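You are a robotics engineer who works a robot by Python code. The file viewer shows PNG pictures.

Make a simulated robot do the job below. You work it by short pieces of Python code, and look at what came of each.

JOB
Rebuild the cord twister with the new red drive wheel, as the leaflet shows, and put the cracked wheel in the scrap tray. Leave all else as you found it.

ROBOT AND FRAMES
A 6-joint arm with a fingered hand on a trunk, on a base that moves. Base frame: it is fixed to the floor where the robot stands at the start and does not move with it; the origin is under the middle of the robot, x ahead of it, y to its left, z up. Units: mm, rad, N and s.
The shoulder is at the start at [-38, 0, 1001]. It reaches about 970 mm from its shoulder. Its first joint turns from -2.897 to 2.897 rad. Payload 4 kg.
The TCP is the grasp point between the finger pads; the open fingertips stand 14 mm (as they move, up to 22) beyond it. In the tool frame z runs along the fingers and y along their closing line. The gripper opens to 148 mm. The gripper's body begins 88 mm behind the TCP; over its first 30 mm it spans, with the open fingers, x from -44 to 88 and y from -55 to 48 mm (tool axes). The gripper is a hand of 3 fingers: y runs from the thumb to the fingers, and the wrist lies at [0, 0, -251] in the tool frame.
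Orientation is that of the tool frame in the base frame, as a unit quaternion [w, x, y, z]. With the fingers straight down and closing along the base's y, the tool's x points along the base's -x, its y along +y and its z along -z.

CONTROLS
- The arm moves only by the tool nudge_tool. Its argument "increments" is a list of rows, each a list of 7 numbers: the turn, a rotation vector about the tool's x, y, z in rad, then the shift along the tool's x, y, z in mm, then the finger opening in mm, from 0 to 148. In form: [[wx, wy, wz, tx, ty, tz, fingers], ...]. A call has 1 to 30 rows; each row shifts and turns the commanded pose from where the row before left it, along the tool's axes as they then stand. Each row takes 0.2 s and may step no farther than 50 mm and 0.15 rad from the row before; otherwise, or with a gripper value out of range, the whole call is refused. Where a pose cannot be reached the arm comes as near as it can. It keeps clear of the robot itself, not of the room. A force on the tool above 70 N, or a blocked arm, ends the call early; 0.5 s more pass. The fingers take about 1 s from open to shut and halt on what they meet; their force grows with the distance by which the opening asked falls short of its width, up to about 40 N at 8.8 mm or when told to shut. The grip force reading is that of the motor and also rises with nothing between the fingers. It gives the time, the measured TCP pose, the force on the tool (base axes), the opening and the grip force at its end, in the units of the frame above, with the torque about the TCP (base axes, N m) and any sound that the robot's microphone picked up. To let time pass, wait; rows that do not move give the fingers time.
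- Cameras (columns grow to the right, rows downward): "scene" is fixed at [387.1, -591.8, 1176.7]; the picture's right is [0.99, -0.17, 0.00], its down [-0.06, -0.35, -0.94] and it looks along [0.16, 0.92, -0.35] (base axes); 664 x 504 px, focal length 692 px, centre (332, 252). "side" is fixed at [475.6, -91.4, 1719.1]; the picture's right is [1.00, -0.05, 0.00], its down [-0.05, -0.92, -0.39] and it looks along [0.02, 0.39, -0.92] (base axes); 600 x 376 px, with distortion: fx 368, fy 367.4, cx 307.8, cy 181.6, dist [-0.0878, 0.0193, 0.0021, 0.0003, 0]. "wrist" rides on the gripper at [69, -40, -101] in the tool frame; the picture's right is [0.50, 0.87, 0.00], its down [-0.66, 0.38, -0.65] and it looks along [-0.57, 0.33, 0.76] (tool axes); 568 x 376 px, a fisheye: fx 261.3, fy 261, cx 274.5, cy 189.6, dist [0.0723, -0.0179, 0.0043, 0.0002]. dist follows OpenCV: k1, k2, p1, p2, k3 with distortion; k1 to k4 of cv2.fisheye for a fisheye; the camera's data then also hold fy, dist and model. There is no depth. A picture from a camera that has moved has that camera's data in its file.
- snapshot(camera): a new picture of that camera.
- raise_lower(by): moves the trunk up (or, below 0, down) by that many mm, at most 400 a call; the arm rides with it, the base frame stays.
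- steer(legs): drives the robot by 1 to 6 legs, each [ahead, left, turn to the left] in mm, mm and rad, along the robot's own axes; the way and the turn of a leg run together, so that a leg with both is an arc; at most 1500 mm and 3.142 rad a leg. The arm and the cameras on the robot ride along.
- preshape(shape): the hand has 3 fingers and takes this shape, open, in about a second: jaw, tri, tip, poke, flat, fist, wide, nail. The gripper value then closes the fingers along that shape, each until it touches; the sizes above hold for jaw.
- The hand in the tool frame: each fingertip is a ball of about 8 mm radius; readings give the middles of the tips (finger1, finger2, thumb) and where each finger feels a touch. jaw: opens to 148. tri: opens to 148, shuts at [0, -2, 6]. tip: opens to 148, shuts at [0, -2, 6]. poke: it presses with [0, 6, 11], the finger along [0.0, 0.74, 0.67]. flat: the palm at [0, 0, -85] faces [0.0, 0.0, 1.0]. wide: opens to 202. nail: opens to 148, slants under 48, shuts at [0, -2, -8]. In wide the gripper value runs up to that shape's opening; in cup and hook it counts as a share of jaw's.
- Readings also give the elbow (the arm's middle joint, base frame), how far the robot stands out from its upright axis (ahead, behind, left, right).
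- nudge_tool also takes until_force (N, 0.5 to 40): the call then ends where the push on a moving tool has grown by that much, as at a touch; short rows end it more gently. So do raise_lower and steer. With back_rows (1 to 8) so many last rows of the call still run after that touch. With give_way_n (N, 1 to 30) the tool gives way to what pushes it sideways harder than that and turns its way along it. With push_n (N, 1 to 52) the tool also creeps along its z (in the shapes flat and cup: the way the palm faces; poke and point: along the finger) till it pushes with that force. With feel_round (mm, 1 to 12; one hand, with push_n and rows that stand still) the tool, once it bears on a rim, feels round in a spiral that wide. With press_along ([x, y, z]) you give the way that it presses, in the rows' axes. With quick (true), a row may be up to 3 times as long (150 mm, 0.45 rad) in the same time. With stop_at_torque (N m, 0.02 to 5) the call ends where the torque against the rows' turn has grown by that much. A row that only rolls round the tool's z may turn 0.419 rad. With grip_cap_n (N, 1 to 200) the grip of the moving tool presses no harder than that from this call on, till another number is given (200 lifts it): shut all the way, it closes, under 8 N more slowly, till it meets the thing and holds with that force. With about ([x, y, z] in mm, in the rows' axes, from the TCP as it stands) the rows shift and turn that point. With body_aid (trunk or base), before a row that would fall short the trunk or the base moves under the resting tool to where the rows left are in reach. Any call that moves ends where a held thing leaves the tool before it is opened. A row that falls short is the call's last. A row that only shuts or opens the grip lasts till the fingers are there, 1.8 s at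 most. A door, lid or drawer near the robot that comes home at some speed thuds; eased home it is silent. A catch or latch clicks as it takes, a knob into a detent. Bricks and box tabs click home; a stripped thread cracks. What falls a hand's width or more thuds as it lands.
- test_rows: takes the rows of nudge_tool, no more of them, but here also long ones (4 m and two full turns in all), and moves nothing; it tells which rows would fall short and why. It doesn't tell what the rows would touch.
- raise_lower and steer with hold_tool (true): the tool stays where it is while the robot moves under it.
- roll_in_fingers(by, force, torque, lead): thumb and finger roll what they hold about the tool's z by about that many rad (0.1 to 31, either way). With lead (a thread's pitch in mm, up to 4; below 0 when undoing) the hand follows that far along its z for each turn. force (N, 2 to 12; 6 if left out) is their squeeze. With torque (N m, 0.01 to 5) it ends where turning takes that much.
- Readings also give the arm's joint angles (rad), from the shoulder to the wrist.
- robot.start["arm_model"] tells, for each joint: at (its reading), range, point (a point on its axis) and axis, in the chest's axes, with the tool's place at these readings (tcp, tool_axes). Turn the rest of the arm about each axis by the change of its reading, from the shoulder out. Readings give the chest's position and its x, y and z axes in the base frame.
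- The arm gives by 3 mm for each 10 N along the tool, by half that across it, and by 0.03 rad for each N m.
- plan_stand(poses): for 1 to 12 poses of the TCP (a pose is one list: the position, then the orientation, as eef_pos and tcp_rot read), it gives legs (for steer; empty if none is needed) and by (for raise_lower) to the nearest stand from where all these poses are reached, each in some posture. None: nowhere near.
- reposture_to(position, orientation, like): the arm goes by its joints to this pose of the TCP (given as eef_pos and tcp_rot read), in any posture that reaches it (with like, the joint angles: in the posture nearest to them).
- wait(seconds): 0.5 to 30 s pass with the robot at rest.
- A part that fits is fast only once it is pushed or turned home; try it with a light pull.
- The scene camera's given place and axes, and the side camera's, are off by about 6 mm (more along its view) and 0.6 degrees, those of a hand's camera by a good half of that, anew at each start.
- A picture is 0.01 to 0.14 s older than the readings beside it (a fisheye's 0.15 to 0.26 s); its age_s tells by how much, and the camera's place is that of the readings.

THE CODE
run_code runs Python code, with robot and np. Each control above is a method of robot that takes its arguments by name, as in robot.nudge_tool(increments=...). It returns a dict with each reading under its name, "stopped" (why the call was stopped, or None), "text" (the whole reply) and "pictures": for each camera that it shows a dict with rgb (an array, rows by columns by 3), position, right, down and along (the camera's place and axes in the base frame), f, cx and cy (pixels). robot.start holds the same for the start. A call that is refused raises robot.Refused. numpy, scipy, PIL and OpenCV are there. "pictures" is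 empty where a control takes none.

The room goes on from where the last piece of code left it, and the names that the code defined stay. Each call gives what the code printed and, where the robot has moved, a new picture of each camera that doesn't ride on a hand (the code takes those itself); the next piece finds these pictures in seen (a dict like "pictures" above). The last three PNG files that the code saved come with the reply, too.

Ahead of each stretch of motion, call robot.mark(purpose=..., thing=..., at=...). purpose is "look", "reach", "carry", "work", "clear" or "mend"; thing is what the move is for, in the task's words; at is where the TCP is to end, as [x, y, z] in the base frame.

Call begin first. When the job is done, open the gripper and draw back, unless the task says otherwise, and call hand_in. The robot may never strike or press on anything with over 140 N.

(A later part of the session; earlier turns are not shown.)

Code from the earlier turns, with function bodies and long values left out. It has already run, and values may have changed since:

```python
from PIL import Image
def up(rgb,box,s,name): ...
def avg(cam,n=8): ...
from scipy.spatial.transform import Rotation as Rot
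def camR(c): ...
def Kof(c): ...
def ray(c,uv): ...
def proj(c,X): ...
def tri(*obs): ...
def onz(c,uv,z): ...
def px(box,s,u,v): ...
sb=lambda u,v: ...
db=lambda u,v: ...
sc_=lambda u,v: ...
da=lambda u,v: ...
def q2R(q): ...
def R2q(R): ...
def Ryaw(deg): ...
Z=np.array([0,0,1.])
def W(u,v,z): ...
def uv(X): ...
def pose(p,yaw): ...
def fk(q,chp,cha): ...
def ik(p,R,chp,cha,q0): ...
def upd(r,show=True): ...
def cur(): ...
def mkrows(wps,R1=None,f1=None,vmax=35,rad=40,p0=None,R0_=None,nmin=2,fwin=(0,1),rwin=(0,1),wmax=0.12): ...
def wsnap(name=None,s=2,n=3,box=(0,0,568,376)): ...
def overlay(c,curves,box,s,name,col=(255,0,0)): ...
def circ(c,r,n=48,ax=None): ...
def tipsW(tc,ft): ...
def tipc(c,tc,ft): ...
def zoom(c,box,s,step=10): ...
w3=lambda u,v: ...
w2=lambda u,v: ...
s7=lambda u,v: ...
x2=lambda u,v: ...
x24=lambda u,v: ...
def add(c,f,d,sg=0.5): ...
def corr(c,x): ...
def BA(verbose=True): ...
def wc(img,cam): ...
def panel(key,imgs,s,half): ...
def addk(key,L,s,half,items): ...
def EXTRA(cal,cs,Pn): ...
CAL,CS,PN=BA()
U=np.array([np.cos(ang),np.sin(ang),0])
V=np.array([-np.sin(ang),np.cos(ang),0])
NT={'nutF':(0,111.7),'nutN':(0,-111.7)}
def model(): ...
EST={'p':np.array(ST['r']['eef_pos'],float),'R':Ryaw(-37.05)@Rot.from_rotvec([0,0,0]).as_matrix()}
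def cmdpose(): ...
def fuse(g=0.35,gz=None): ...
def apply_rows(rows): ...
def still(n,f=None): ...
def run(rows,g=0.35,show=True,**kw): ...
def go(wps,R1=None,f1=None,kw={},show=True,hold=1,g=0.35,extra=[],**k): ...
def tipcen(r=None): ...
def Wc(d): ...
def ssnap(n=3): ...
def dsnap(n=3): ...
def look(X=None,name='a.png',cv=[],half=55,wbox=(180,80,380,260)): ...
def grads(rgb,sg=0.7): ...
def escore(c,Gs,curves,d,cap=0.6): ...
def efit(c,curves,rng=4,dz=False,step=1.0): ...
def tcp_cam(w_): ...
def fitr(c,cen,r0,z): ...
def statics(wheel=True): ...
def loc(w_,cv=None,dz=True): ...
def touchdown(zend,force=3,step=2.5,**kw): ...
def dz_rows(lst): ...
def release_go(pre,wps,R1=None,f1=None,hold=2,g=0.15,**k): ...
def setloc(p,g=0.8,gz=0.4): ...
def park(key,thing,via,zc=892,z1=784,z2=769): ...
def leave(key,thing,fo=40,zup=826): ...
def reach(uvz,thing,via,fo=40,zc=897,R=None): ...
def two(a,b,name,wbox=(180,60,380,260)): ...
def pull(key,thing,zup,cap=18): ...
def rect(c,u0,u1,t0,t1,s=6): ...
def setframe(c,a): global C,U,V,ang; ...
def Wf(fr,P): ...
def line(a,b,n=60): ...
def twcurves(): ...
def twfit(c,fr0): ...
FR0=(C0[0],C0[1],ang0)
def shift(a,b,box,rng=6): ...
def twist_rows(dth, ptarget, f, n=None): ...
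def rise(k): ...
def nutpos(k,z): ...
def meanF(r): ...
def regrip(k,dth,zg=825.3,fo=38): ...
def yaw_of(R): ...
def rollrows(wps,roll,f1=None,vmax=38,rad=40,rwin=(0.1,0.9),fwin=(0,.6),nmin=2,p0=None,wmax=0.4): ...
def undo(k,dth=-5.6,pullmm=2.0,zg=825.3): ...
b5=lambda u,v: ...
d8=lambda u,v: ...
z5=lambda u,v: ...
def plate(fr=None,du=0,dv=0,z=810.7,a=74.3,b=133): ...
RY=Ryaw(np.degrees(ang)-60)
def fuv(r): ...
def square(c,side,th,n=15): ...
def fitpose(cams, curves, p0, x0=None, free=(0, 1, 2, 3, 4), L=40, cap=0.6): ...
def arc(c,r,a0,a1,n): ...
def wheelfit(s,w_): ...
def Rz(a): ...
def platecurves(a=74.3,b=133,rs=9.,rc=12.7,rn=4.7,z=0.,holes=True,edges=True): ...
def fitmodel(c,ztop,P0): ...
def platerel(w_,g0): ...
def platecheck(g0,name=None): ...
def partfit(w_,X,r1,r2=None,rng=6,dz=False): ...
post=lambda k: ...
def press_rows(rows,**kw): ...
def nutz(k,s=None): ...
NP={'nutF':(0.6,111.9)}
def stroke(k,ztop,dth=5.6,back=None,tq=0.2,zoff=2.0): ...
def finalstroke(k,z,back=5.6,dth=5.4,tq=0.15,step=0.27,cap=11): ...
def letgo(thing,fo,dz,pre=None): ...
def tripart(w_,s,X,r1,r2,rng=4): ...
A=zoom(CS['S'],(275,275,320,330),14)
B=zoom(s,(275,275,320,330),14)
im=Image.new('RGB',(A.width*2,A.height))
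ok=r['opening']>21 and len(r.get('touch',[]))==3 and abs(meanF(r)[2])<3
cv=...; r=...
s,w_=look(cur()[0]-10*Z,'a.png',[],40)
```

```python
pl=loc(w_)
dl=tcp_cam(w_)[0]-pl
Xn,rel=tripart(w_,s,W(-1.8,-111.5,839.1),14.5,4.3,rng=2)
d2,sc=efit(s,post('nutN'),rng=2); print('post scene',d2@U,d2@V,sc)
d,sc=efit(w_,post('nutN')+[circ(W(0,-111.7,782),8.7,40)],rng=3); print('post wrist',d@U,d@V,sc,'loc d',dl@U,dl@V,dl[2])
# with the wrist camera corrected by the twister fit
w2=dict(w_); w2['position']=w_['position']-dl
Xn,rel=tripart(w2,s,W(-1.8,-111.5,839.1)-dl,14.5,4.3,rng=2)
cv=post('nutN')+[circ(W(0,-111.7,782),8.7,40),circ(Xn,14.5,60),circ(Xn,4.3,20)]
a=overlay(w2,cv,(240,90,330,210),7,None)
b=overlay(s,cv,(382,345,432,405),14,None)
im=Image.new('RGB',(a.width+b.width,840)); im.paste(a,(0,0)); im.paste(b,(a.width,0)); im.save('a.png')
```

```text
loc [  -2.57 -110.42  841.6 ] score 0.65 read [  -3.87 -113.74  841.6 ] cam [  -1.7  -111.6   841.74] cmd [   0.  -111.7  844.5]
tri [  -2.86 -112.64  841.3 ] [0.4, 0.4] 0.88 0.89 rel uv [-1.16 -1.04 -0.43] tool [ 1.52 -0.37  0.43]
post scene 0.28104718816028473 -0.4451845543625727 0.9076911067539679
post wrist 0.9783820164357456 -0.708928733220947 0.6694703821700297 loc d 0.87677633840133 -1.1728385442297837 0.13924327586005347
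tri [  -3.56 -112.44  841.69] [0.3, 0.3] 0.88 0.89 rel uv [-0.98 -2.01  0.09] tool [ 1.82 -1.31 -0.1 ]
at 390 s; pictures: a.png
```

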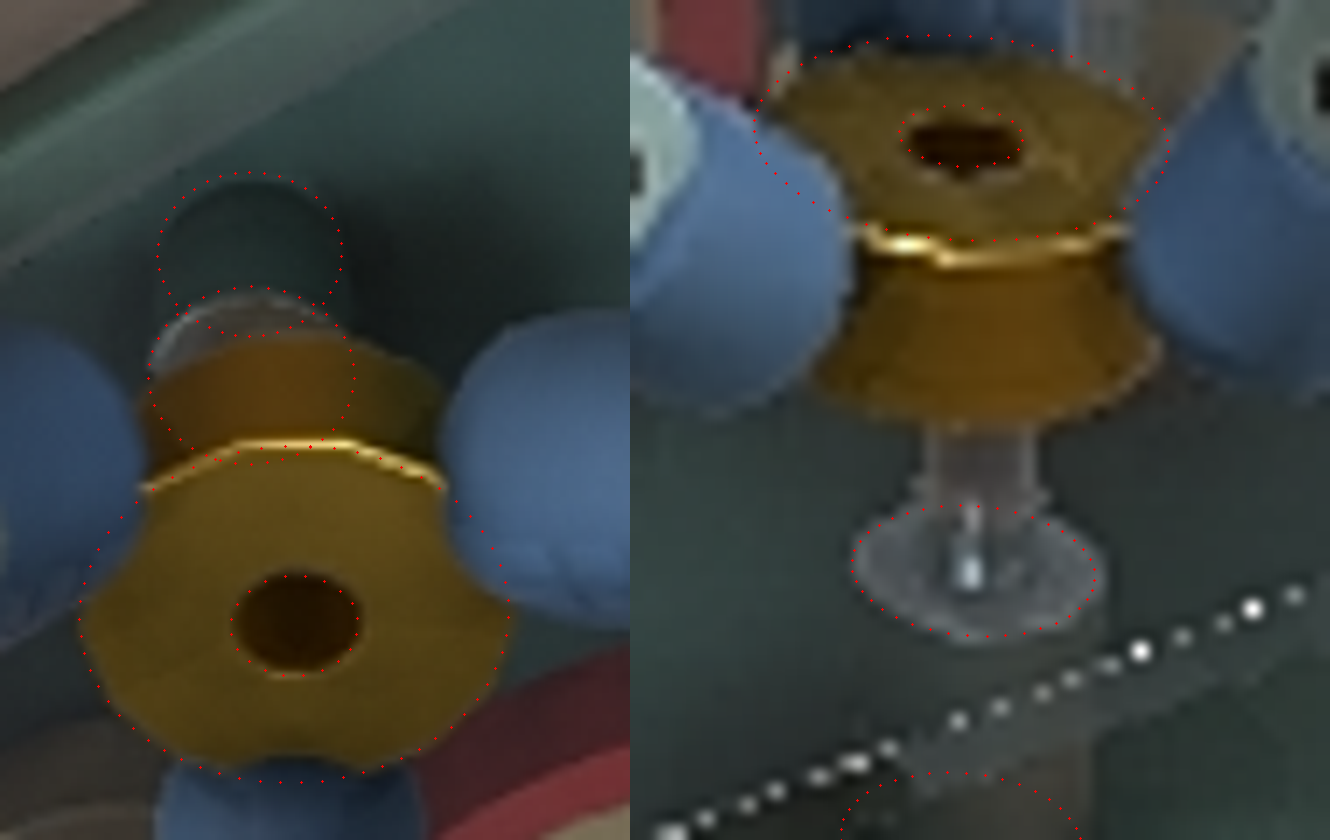

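```python
EST['p']=W(-2.0,-110.9,842.2); EST['R']=Rot.from_euler('y',0.3,degrees=True).as_matrix()@Ryaw(50.9)
r=go([W(0.2,-111.8,841.6)],Ryaw(52),0,vmax=10,g=0,hold=3)
def align(k,zn=2.5):
    s=ssnap(); w_=Wc(wsnap()); pl=loc(w_); dl=tcp_cam(w_)[0]-pl
    rel,cv=partfit(w_,tcp_cam(w_)[0]-zn*Z,14.5,4.3,dz=True,rng=2)
    w2=dict(w_); w2['position']=w_['position']-dl
    print('nut',uv(pl+rel))
    cv=post(k)+[circ(W(*NT[k],782),8.7,40),circ(pl+rel,14.5,60),circ(pl+rel,4.3,20)]
    a=overlay(w2,cv,(240,90,330,210),7,None); m=proj(s,W(*NT[k],820))[0].astype(int)
    b=overlay(s,cv,(m[0]-25,m[1]-30,m[0]+25,m[1]+30),14,None)
    im=Image.new('RGB',(a.width+b.width,840)); im.paste(a,(0,0)); im.paste(b,(a.width,0)); im.save('a.png')
    return s,w_,pl,rel
s,w_,pl,rel=align('nutN')
```

```text
t 391.2 pos [561.0, -35.5, 842.6] uv [   0.21 -113.82  842.6 ] rv [ 0.   -0.12 51.7 ] F [0.3, 0.0, -0.7] T [0.02, -0.01, 0.02] open 32.1 gf 10.6 stop None
    mean force: [-0.22, -0.1, -0.83] | fingertips: [[17.0, 10.4, 3.5], [-16.6, 8.6, 3.1], [-0.3, -19.6, 4.5]] | touch: [[12.4, 7.4, 4.4], [-10.8, 8.0, 3.6], [1.8, -16.0, 4.3]] | joints allow a turn about the tool's z of: [5.76, -0.175]
    read-cmd [ 0.79 -1.86  1.  ] rows 5
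   loc [   0.86 -111.19  841.94] score 0.62 read [   0.21 -113.82  842.6 ] cam [   0.58 -112.47  843.83] cmd [   0.2 -111.8  841.6]
part [   0.54 -112.02  840.81] score 0.88 rel uv [-0.04  0.45 -3.02] tool [-0.18  0.41  3.02] tcpcam [   0.58 -112.47  843.83] cmd [   0.2 -111.8  841.6]
nut [   0.82 -110.74  838.92]
at 391 s; pictures: scene, side, a.png
```

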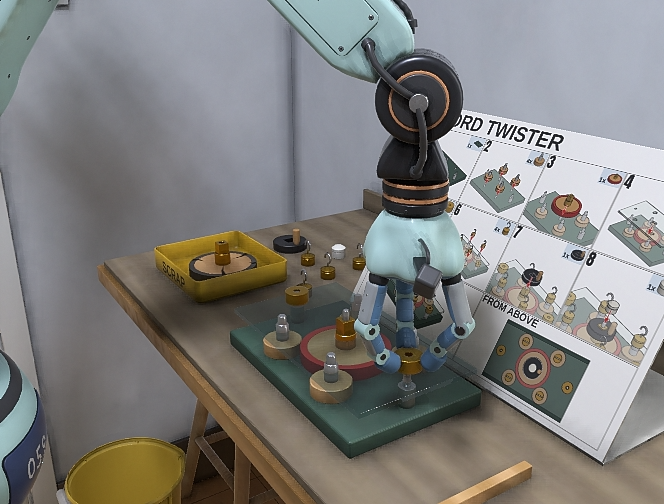

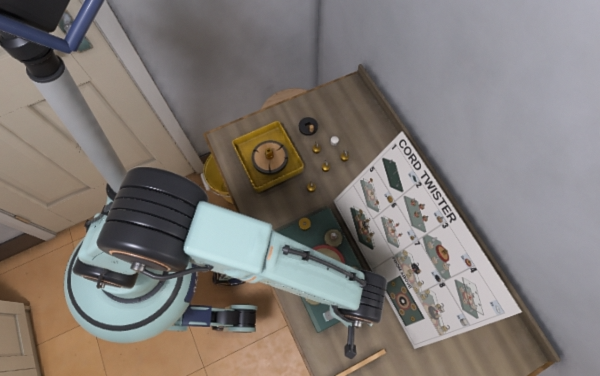

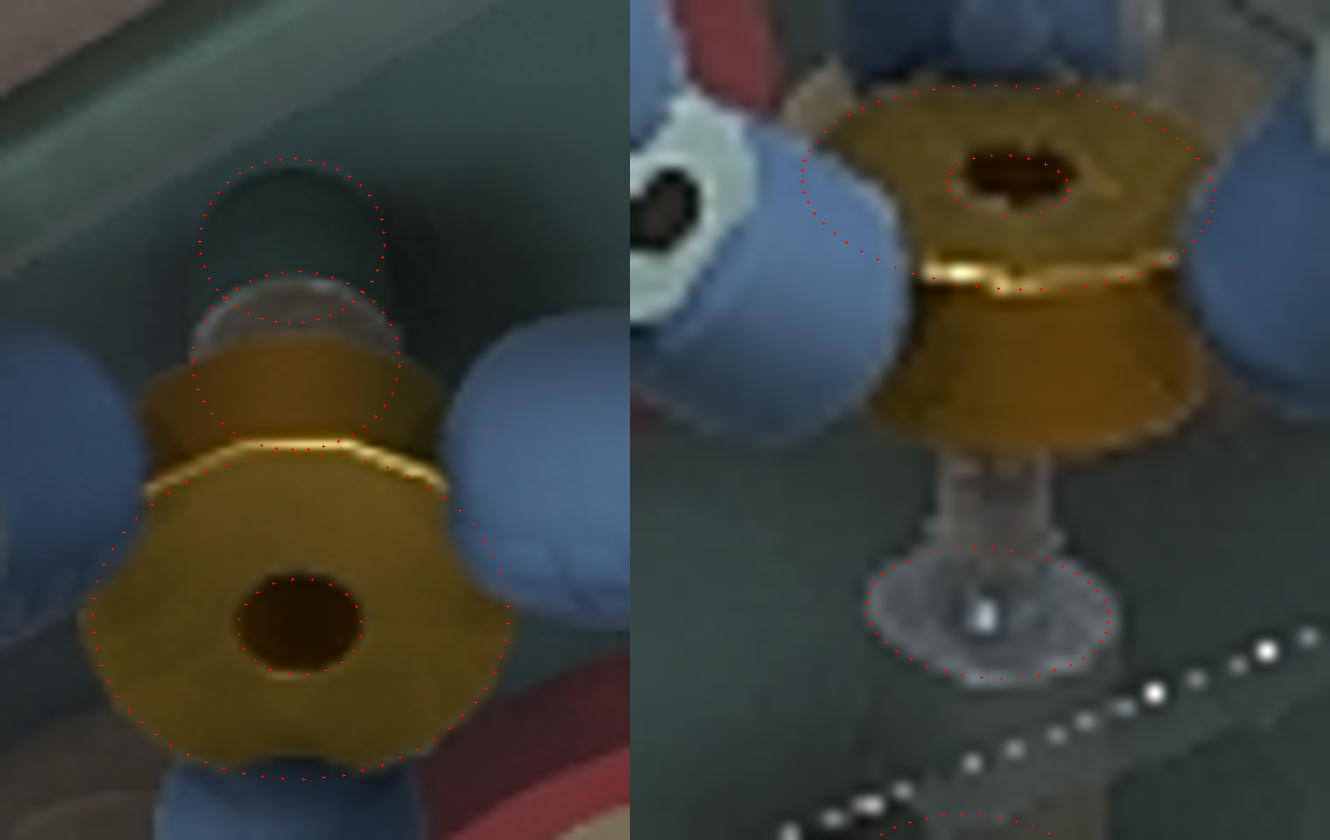

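```python
p,R=cmdpose()
rows=[[0,0,0,*map(float,R.T@(-0.1*U-2.0*Z)),0.] for i in range(2)]+[[0,0,0,*map(float,R.T@(-2.0*Z)),0.] for i in range(5)]
r=press_rows(rows,until_force=3)
s,w_,pl,rel=align('nutN')
```

```text
t 392.7 pos [560.5, -36.5, 839.1] uv [  -0.64 -114.55  839.1 ] rv [ 0.   -0.12 51.7 ] F [0.3, -0.1, -0.7] T [0.05, 0.0, -0.05] open 31.9 gf 10.9 stop stopped in row 5: the force on the tool changed by as much as was asked; the commanded pose now lies on the row's line, as far along as the tool got
    fingertips: [[17.0, 10.4, 3.5], [-17.3, 9.1, 2.8], [-0.3, -19.6, 4.5]] | touch: [[11.9, 7.7, 4.9], [-10.0, 7.9, 3.4], [2.3, -15.2, 3.1]] | joints allow a turn about the tool's z of: [5.76, -0.175] | stopped in row 5: the force on the tool changed by as much as was asked; the commanded pose now lies on the row's line, as far along as the tool got
   loc [   0.26 -112.22  837.46] score 0.62 read [  -0.64 -114.55  839.1 ] cam [   0.34 -115.42  837.01] cmd [  -0.  -111.8  827.6]
part [   0.16 -115.62  834.96] score 0.89 rel uv [-0.18 -0.21 -2.05] tool [ 0.26 -0.09  2.05] tcpcam [   0.34 -115.42  837.01] cmd [  -0.  -111.8  827.6]
nut [   0.08 -112.43  835.41]
at 393 s; pictures: scene, side, a.png
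```

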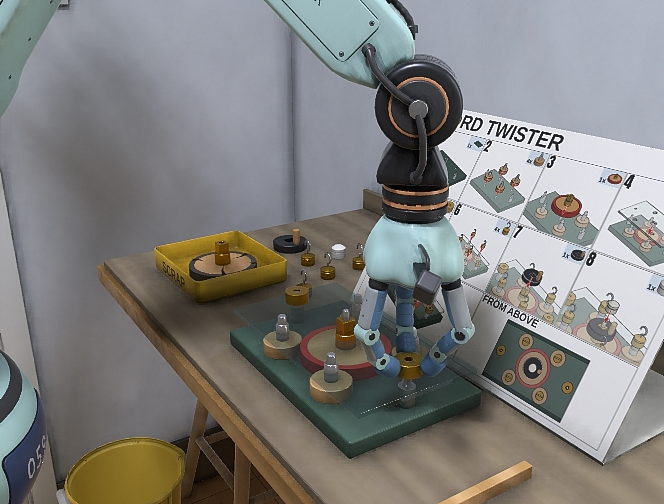

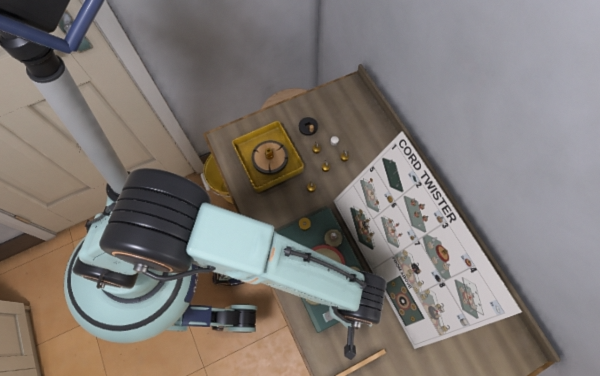

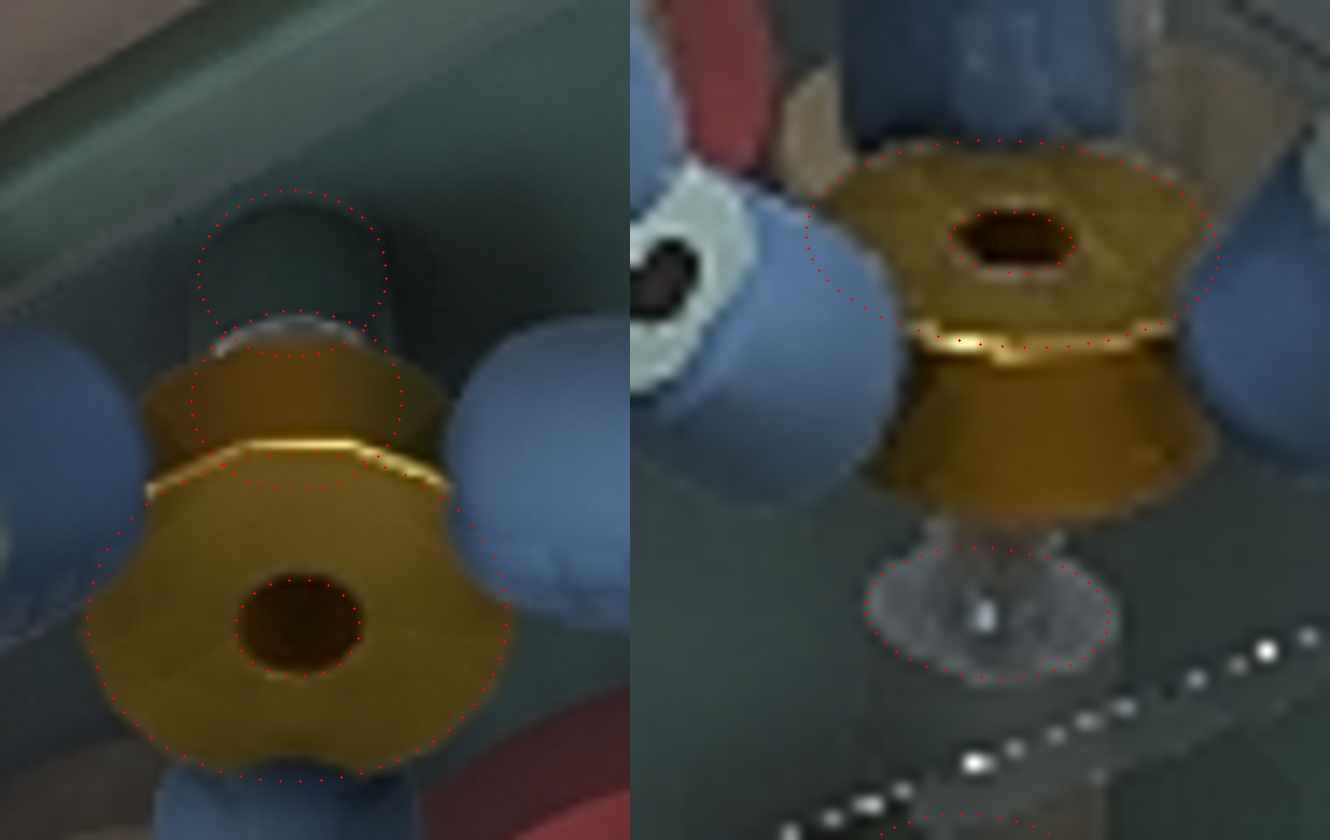

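```python
EST['p']=W(0.1,-112.0,837.4)
p,R=cmdpose()
rows=[[0,0,0,*map(float,R.T@(0.2*V-0.1*U-1.8*Z)),0.] for i in range(2)]+[[0,0,0,*map(float,R.T@(-1.6*Z)),0.] for i in range(3)]
r=press_rows(rows,until_force=3.5)
s,w_,pl,rel=align('nutN')
```

```text
t 393.7 pos [560.6, -36.5, 839.0] uv [  -0.54 -114.59  839.  ] rv [ 0.   -0.12 51.7 ] F [0.3, 0.2, 1.7] T [0.01, -0.02, -0.01] open 31.9 gf 11.3 stop stopped in row 2: the force on the tool changed by as much as was asked; the commanded pose now lies on the row's line, as far along as the tool got
    fingertips: [[17.0, 10.4, 3.5], [-17.4, 8.0, 3.4], [-0.3, -19.6, 4.5]] | touch: [[12.2, 6.5, 4.3], [-12.3, 7.6, 4.4], [1.9, -15.1, 4.0]] | joints allow a turn about the tool's z of: [5.76, -0.175] | stopped in row 2: the force on the tool changed by as much as was asked; the commanded pose now lies on the row's line, as far along as the tool got
   loc [   0.19 -112.08  837.  ] score 0.61 read [  -0.54 -114.59  839.  ] cam [   0.32 -115.51  836.92] cmd [  -0.1 -111.6  829. ]
part [   0.81 -114.47  833.64] score 0.89 rel uv [ 0.5   1.04 -3.28] tool [-0.93  0.68  3.28] tcpcam [   0.32 -115.51  836.92] cmd [  -0.1 -111.6  829. ]
nut [   0.69 -111.04  833.72]
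at 394 s; pictures: scene, side, a.png
```

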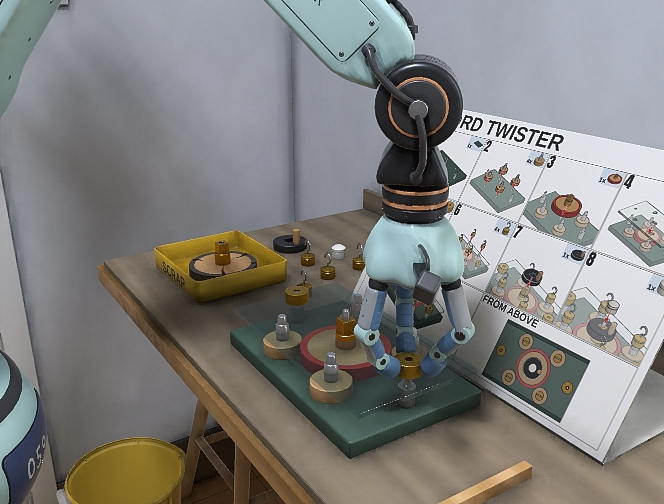

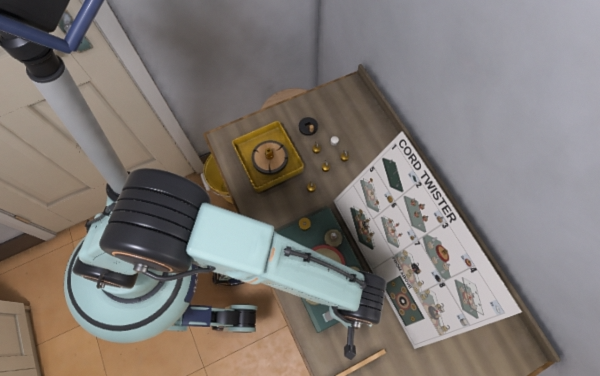

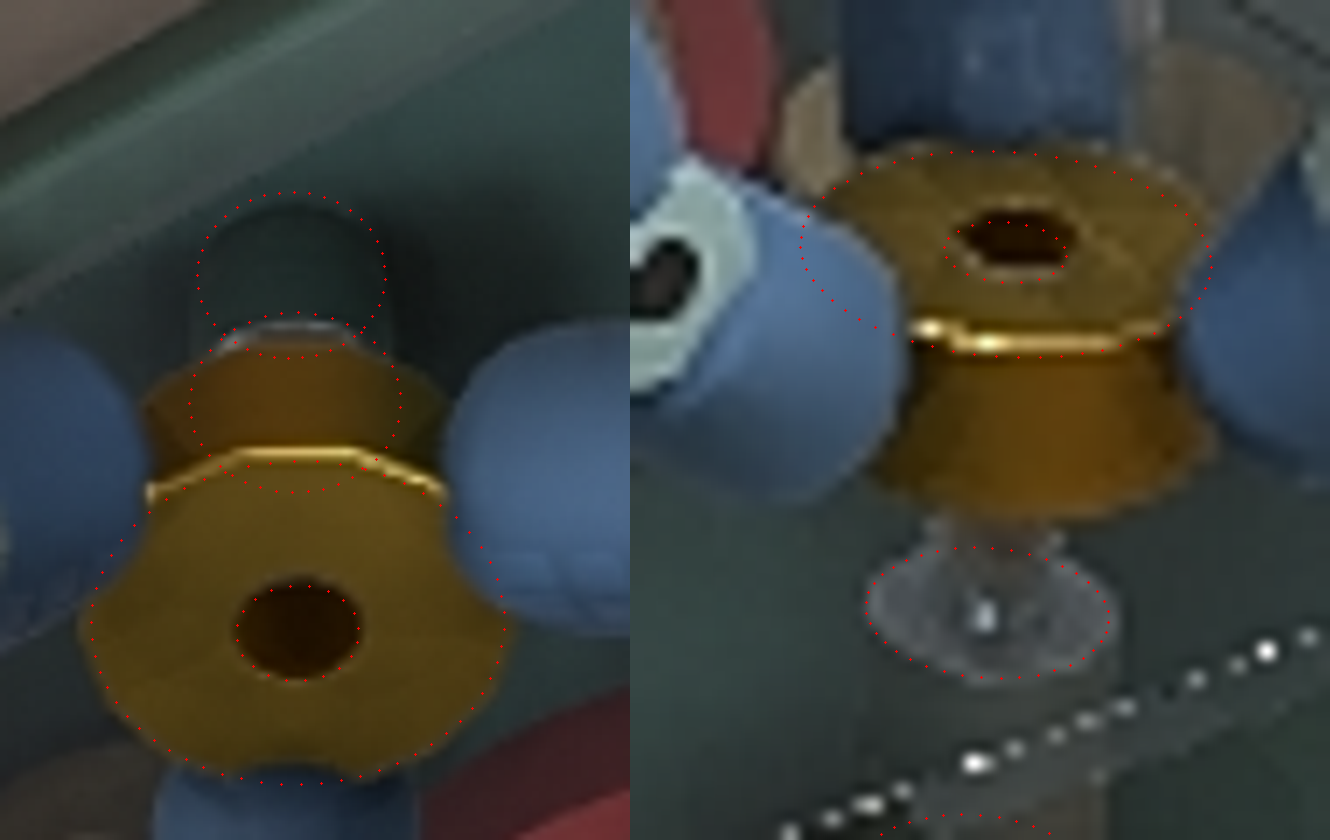

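```python
EST['p']=W(-0.4,-114.0,838.5)
p,R=cmdpose()
rows=[[0,0,0,*map(float,R.T@(0.12*U+0.44*V)),0.] for i in range(5)]+still(5,0)
r=press_rows(rows,push_n=2.5)
s,w_,pl,rel=align('nutN')
```

```text
t 395.8 pos [560.6, -34.9, 834.9] uv [   0.07 -113.11  834.9 ] rv [ 0.   -0.12 51.7 ] F [0.8, 0.1, -0.8] T [-0.01, -0.04, 0.02] open 32.3 gf 11.1 stop None
    mean force: [0.54, -0.03, -0.35] | fingertips: [[16.9, 9.5, 4.2], [-16.9, 10.3, 3.5], [-0.3, -19.6, 4.5]] | touch: [[11.7, 7.0, 3.9], [-11.3, 8.4, 3.6], [1.8, -14.7, 4.5]] | joints allow a turn about the tool's z of: [5.76, -0.175]
   loc [   0.24 -110.37  835.17] score 0.61 read [   0.07 -113.11  834.9 ] cam [   0.94 -112.23  835.1 ] cmd [   0.2 -111.8  838.5]
part [   1.4  -111.12  831.57] score 0.89 rel uv [ 0.46  1.1  -3.53] tool [-0.93  0.75  3.53] tcpcam [   0.94 -112.23  835.1 ] cmd [   0.2 -111.8  838.5]
nut [   0.7  -109.27  831.65]
at 396 s; pictures: scene, side, a.png
```

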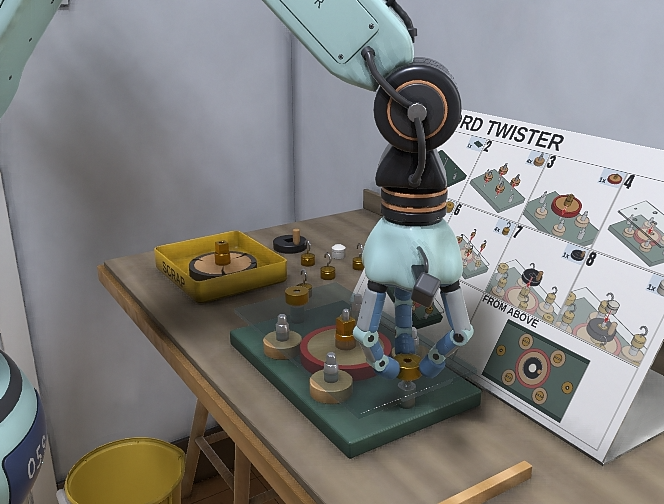

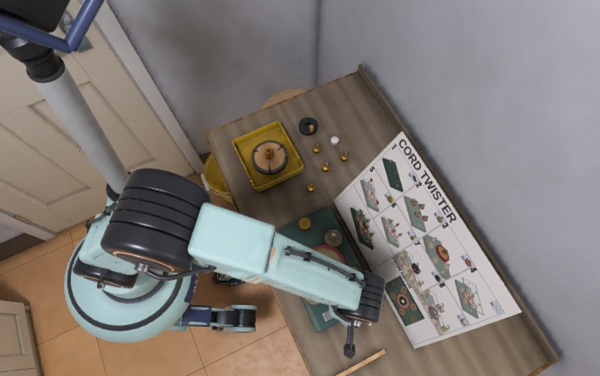

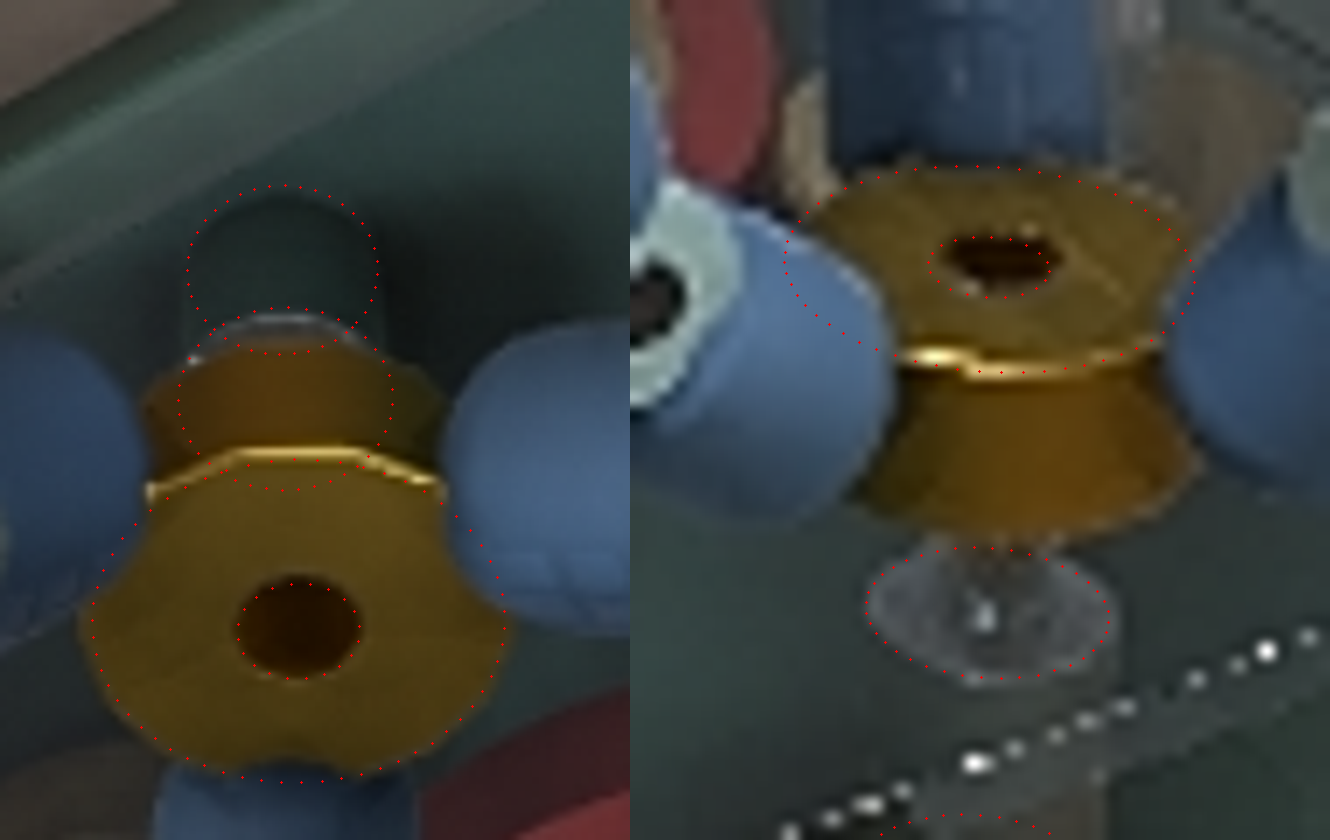

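```python
EST['p']=W(0.3,-111.6,835.5)
p,R=cmdpose()
rows=[[0,0,0,*map(float,R.T@(-1.6*Z)),0.] for i in range(5)]
r=press_rows(rows,until_force=3.5)
s,w_,pl,rel=align('nutN'); NOFF=0.25*U-0.4*V; print(nutz('nutN',s),nutz('nutN',CS['S']))
```

```text
t 397.3 pos [560.2, -35.2, 829.7] uv [  -0.41 -113.24  829.7 ] rv [-0.12 -0.12 51.7 ] F [-0.6, 0.6, 1.2] T [-0.01, -0.03, 0.01] open 32.6 gf 10.9 stop stopped in row 5: the force on the tool changed by as much as was asked; the commanded pose now lies on the row's line, as far along as the tool got
    fingertips: [[16.9, 9.5, 4.2], [-17.6, 9.9, 2.8], [-0.3, -19.6, 4.5]] | touch: [[11.7, 6.5, 3.4], [-11.4, 7.7, 2.7], [1.8, -14.4, 4.0]] | joints allow a turn about the tool's z of: [5.76, -0.175] | stopped in row 5: the force on the tool changed by as much as was asked; the commanded pose now lies on the row's line, as far along as the tool got
   loc [   0.96 -109.95  830.53] score 0.61 read [  -0.41 -113.24  829.7 ] cam [   1.3 -111.7  830.5] cmd [   0.3 -111.6  827.5]
part [   2.01 -110.38  827.05] score 0.9 rel uv [ 0.71  1.31 -3.45] tool [-1.26  0.81  3.45] tcpcam [   1.3 -111.7  830.5] cmd [   0.3 -111.6  827.5]
nut [   1.67 -108.64  827.08]
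(np.float64(0.8777009687795545), np.float64(831.000000000002)) (np.float64(0.9684581980958049), np.float64(824.3000000000005))
at 397 s; pictures: scene, side, a.png
```

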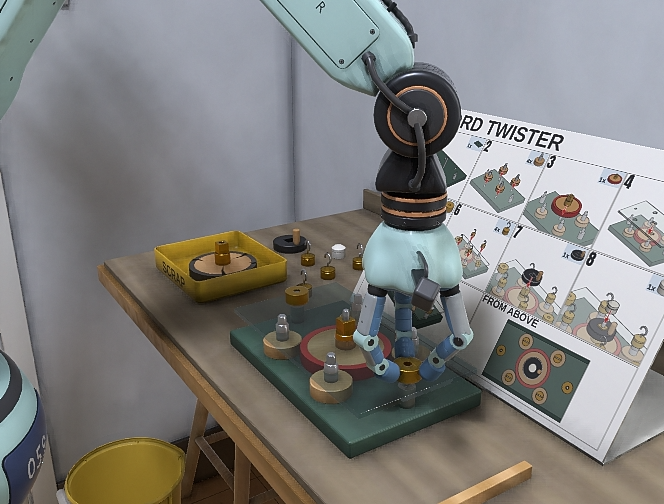

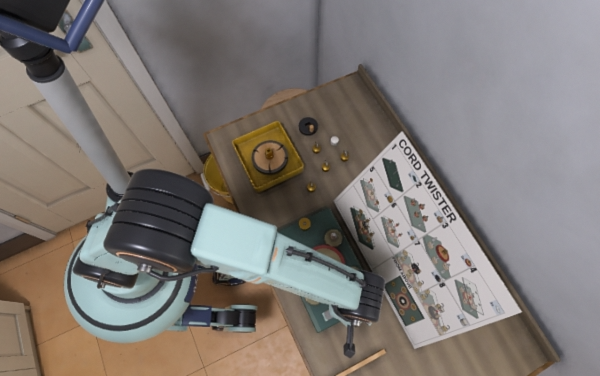

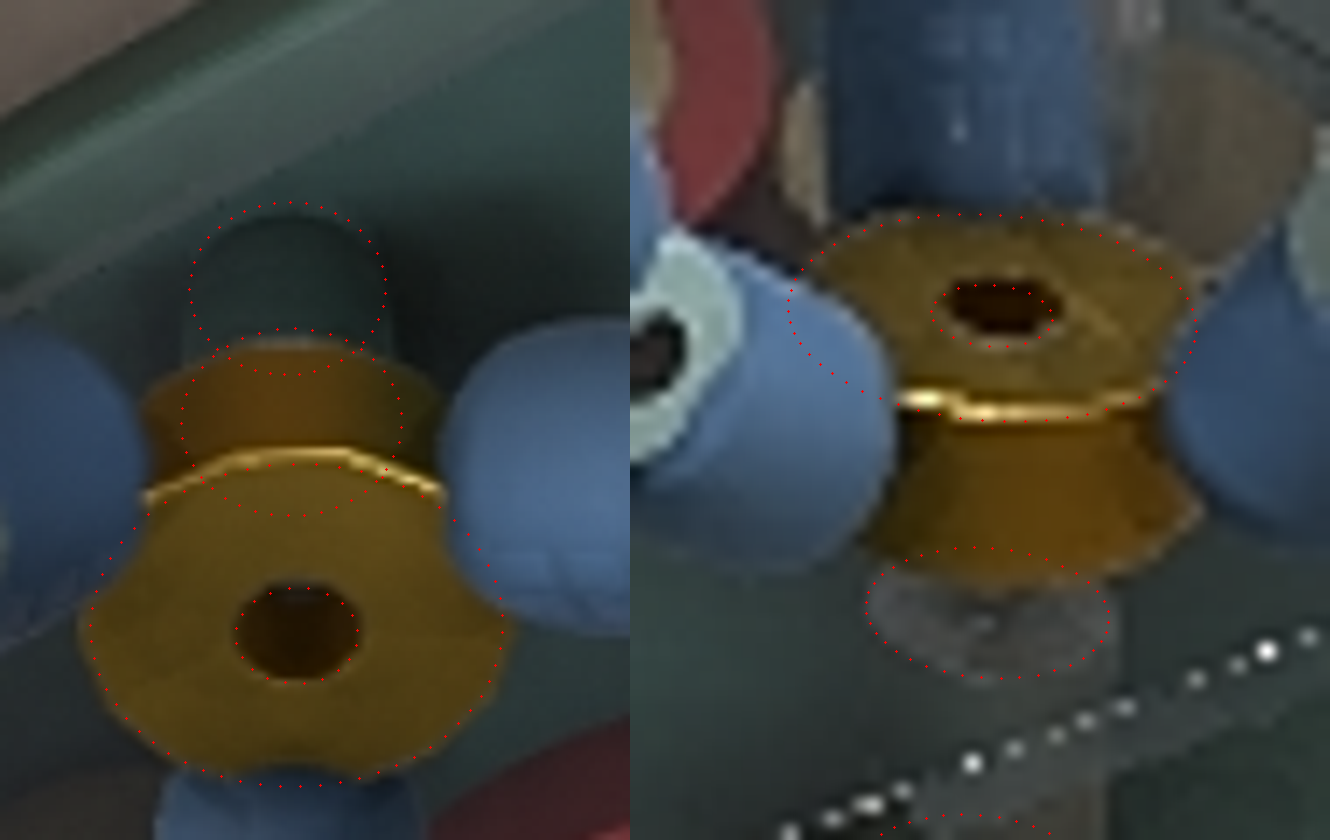

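```python
EST['p']=W(0.3,-111.6,830.3); NP['nutN']=(0.3,-111.6)
robot.mark(purpose='work',thing='brass nut',at=W(0.3,-111.6,826).tolist())
rows=twist_rows(5.6,W(0.3,-111.6,829.2),0)
r=press_rows(rows,push_n=2.5,stop_at_torque=0.25)
print(r['joint angles'])
s,w_=look(W(0,-111.7,825),'a.png',[],40); print(nutz('nutN',s))
```

```text
t 400.6 pos [560.5, -32.7, 829.5] uv [   0.83 -111.05  829.5 ] rv [ 0.   -0.13 90.97] F [2.1, 0.3, 0.2] T [0.0, -0.03, 0.01] open 32.2 gf 11.5 stop None
    fingertips: [[16.9, 9.5, 4.2], [-16.9, 8.5, 3.2], [0.3, -21.0, 5.0]] | touch: [[13.0, 7.6, 4.1], [-12.3, 7.9, 3.8], [1.8, -14.8, 3.9]] | joints allow a turn about the tool's z of: [0.175, -5.76]
[0.244, 0.328, 0.0, 1.869, 0.073, 0.754, 2.833]
(np.float64(0.7707049389801824), np.float64(828.9000000000016))
at 401 s; pictures: scene, side, a.png
```

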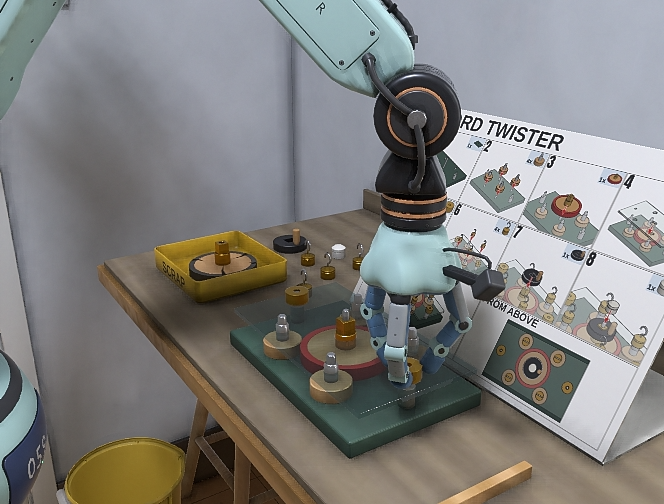

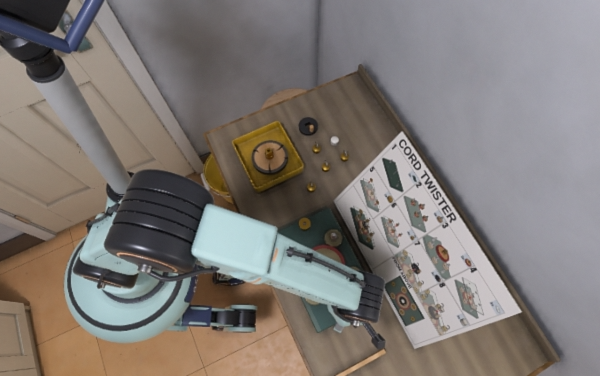

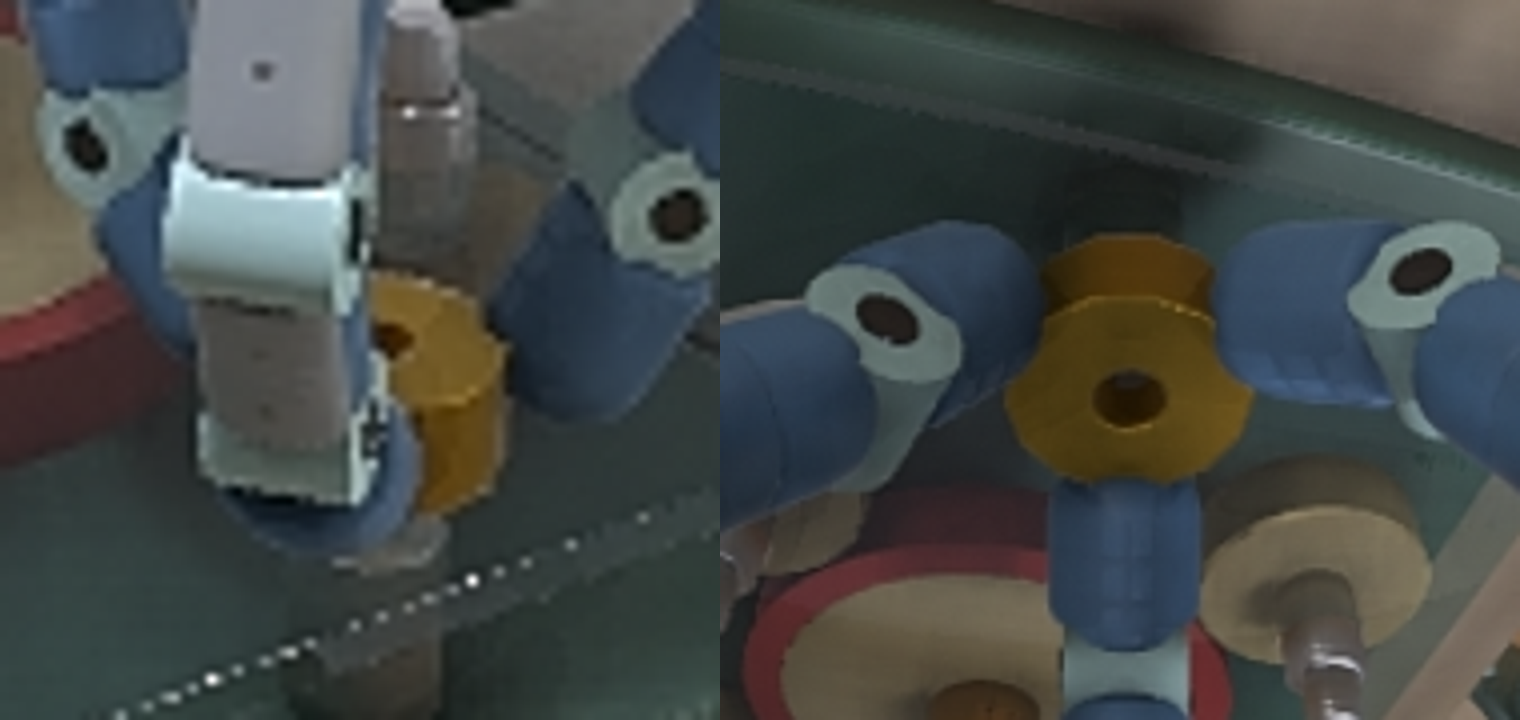

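```python
EST['p'][2]=829.4; NP['nutN']=(0.6,-111.6)
for zt in (828.5,827.4,826.2):
    r=stroke('nutN',zt,tq=0.15,zoff=1.3)
    print(nutz('nutN'))
    if r['stopped']: break
s,w_=look(W(0,-111.7,825),'a.png',[],40)
```

```text
regrip 26.8 7.4 [0.15 0.42 0.13] None -2.759
stroke z 827.7 F [0.1, 2.6, -0.2] T [0.0, 0.01, 0.07] J7 2.841 None []
(np.float64(0.779600318705102), np.float64(827.7000000000013))
regrip 24.8 7.6 [-0.32  0.37 -0.19] None -2.77
stroke z 827.1 F [-3.0, -0.4, -0.2] T [-0.04, 0.0, 0.04] J7 2.836 None []
(np.float64(0.8064374349072747), np.float64(827.1000000000012))
regrip 25.5 11.3 [0.   0.03 0.29] None -2.763
stroke z 824.2 F [0.1, -1.9, -0.4] T [-0.01, -0.07, 0.03] J7 2.829 None []
(np.float64(0.7898943878775161), np.float64(825.6000000000008))
at 427 s; pictures: scene, side, a.png
```

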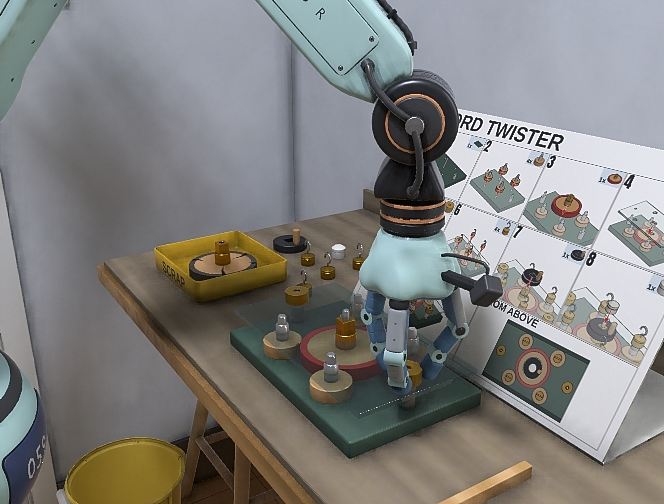

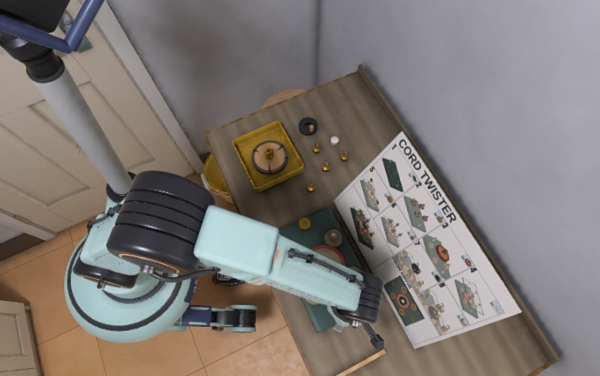

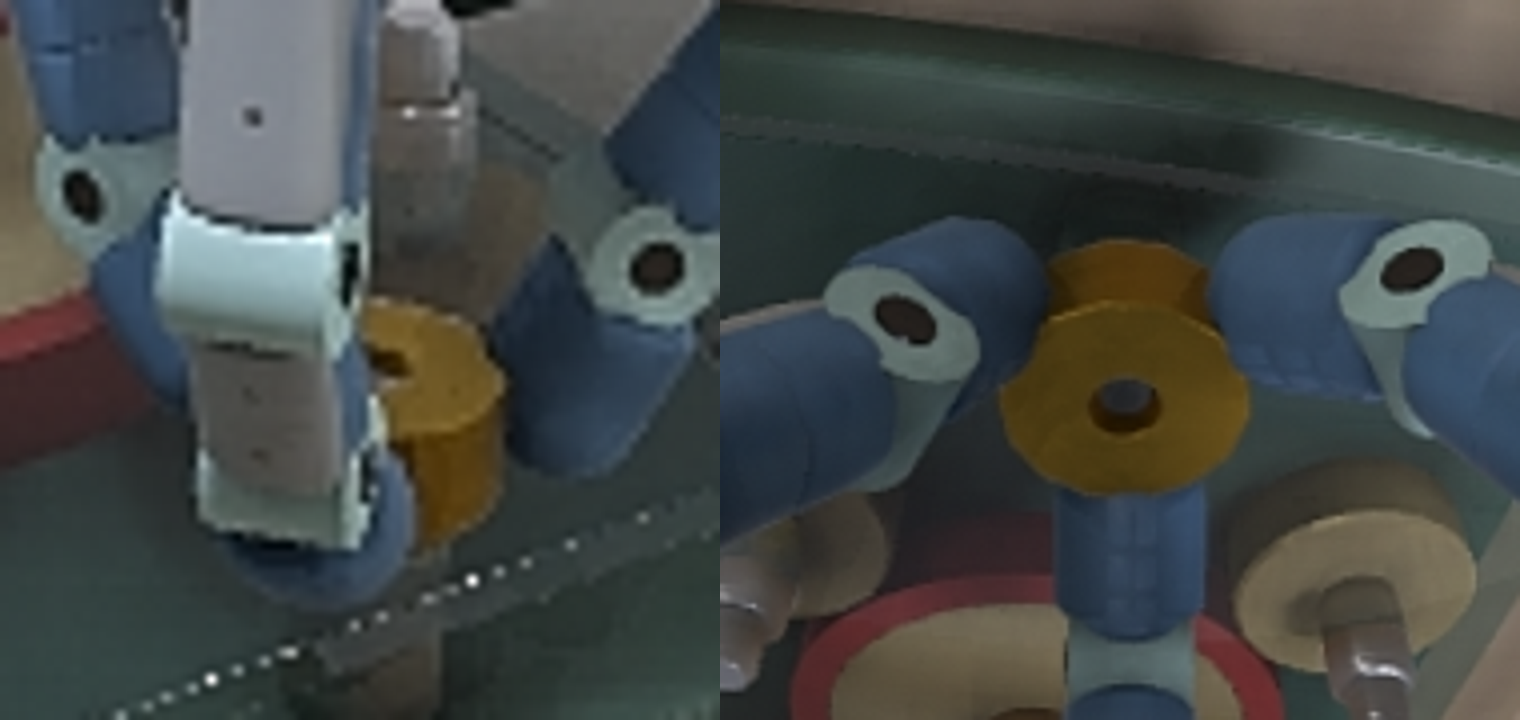

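```python
r=finalstroke('nutN',827.2,dth=5.6)
s,w_=look(W(0,-111.7,825),'a.png',[],40); print(nutz('nutN',s))
```

```text
regrip 23.5 7.9 [0.62 0.52 0.29] None -2.763 [0.02, -0.03, 0.0]
t 436.0 pos [558.6, -35.6, 825.6] uv [  -2.04 -112.99  825.6 ] rv [  -0.18   -0.   -179.77] F [1.3, 1.8, 0.5] T [0.01, -0.04, 0.1] open 21.8 gf 11.0 stop stopped in row 17: the torque grew by the amount asked; the commanded pose is now the measured one
    fingertips: [[17.7, 9.4, 5.7], [-16.6, 4.8, 5.0], [0.0, -19.8, 6.0]] | touch: [[14.3, 5.6, 6.5], [-12.1, 3.6, 5.1], [0.1, -15.0, 5.4]] | joints allow a turn about the tool's z of: [1.745, -4.189] | stopped in row 17: the torque grew by the amount asked; the commanded pose is now the measured one
turned 4.042 J7 1.279
(np.float64(0.9318505083393817), np.float64(824.7000000000006))
at 436 s; pictures: scene, side, a.png
```

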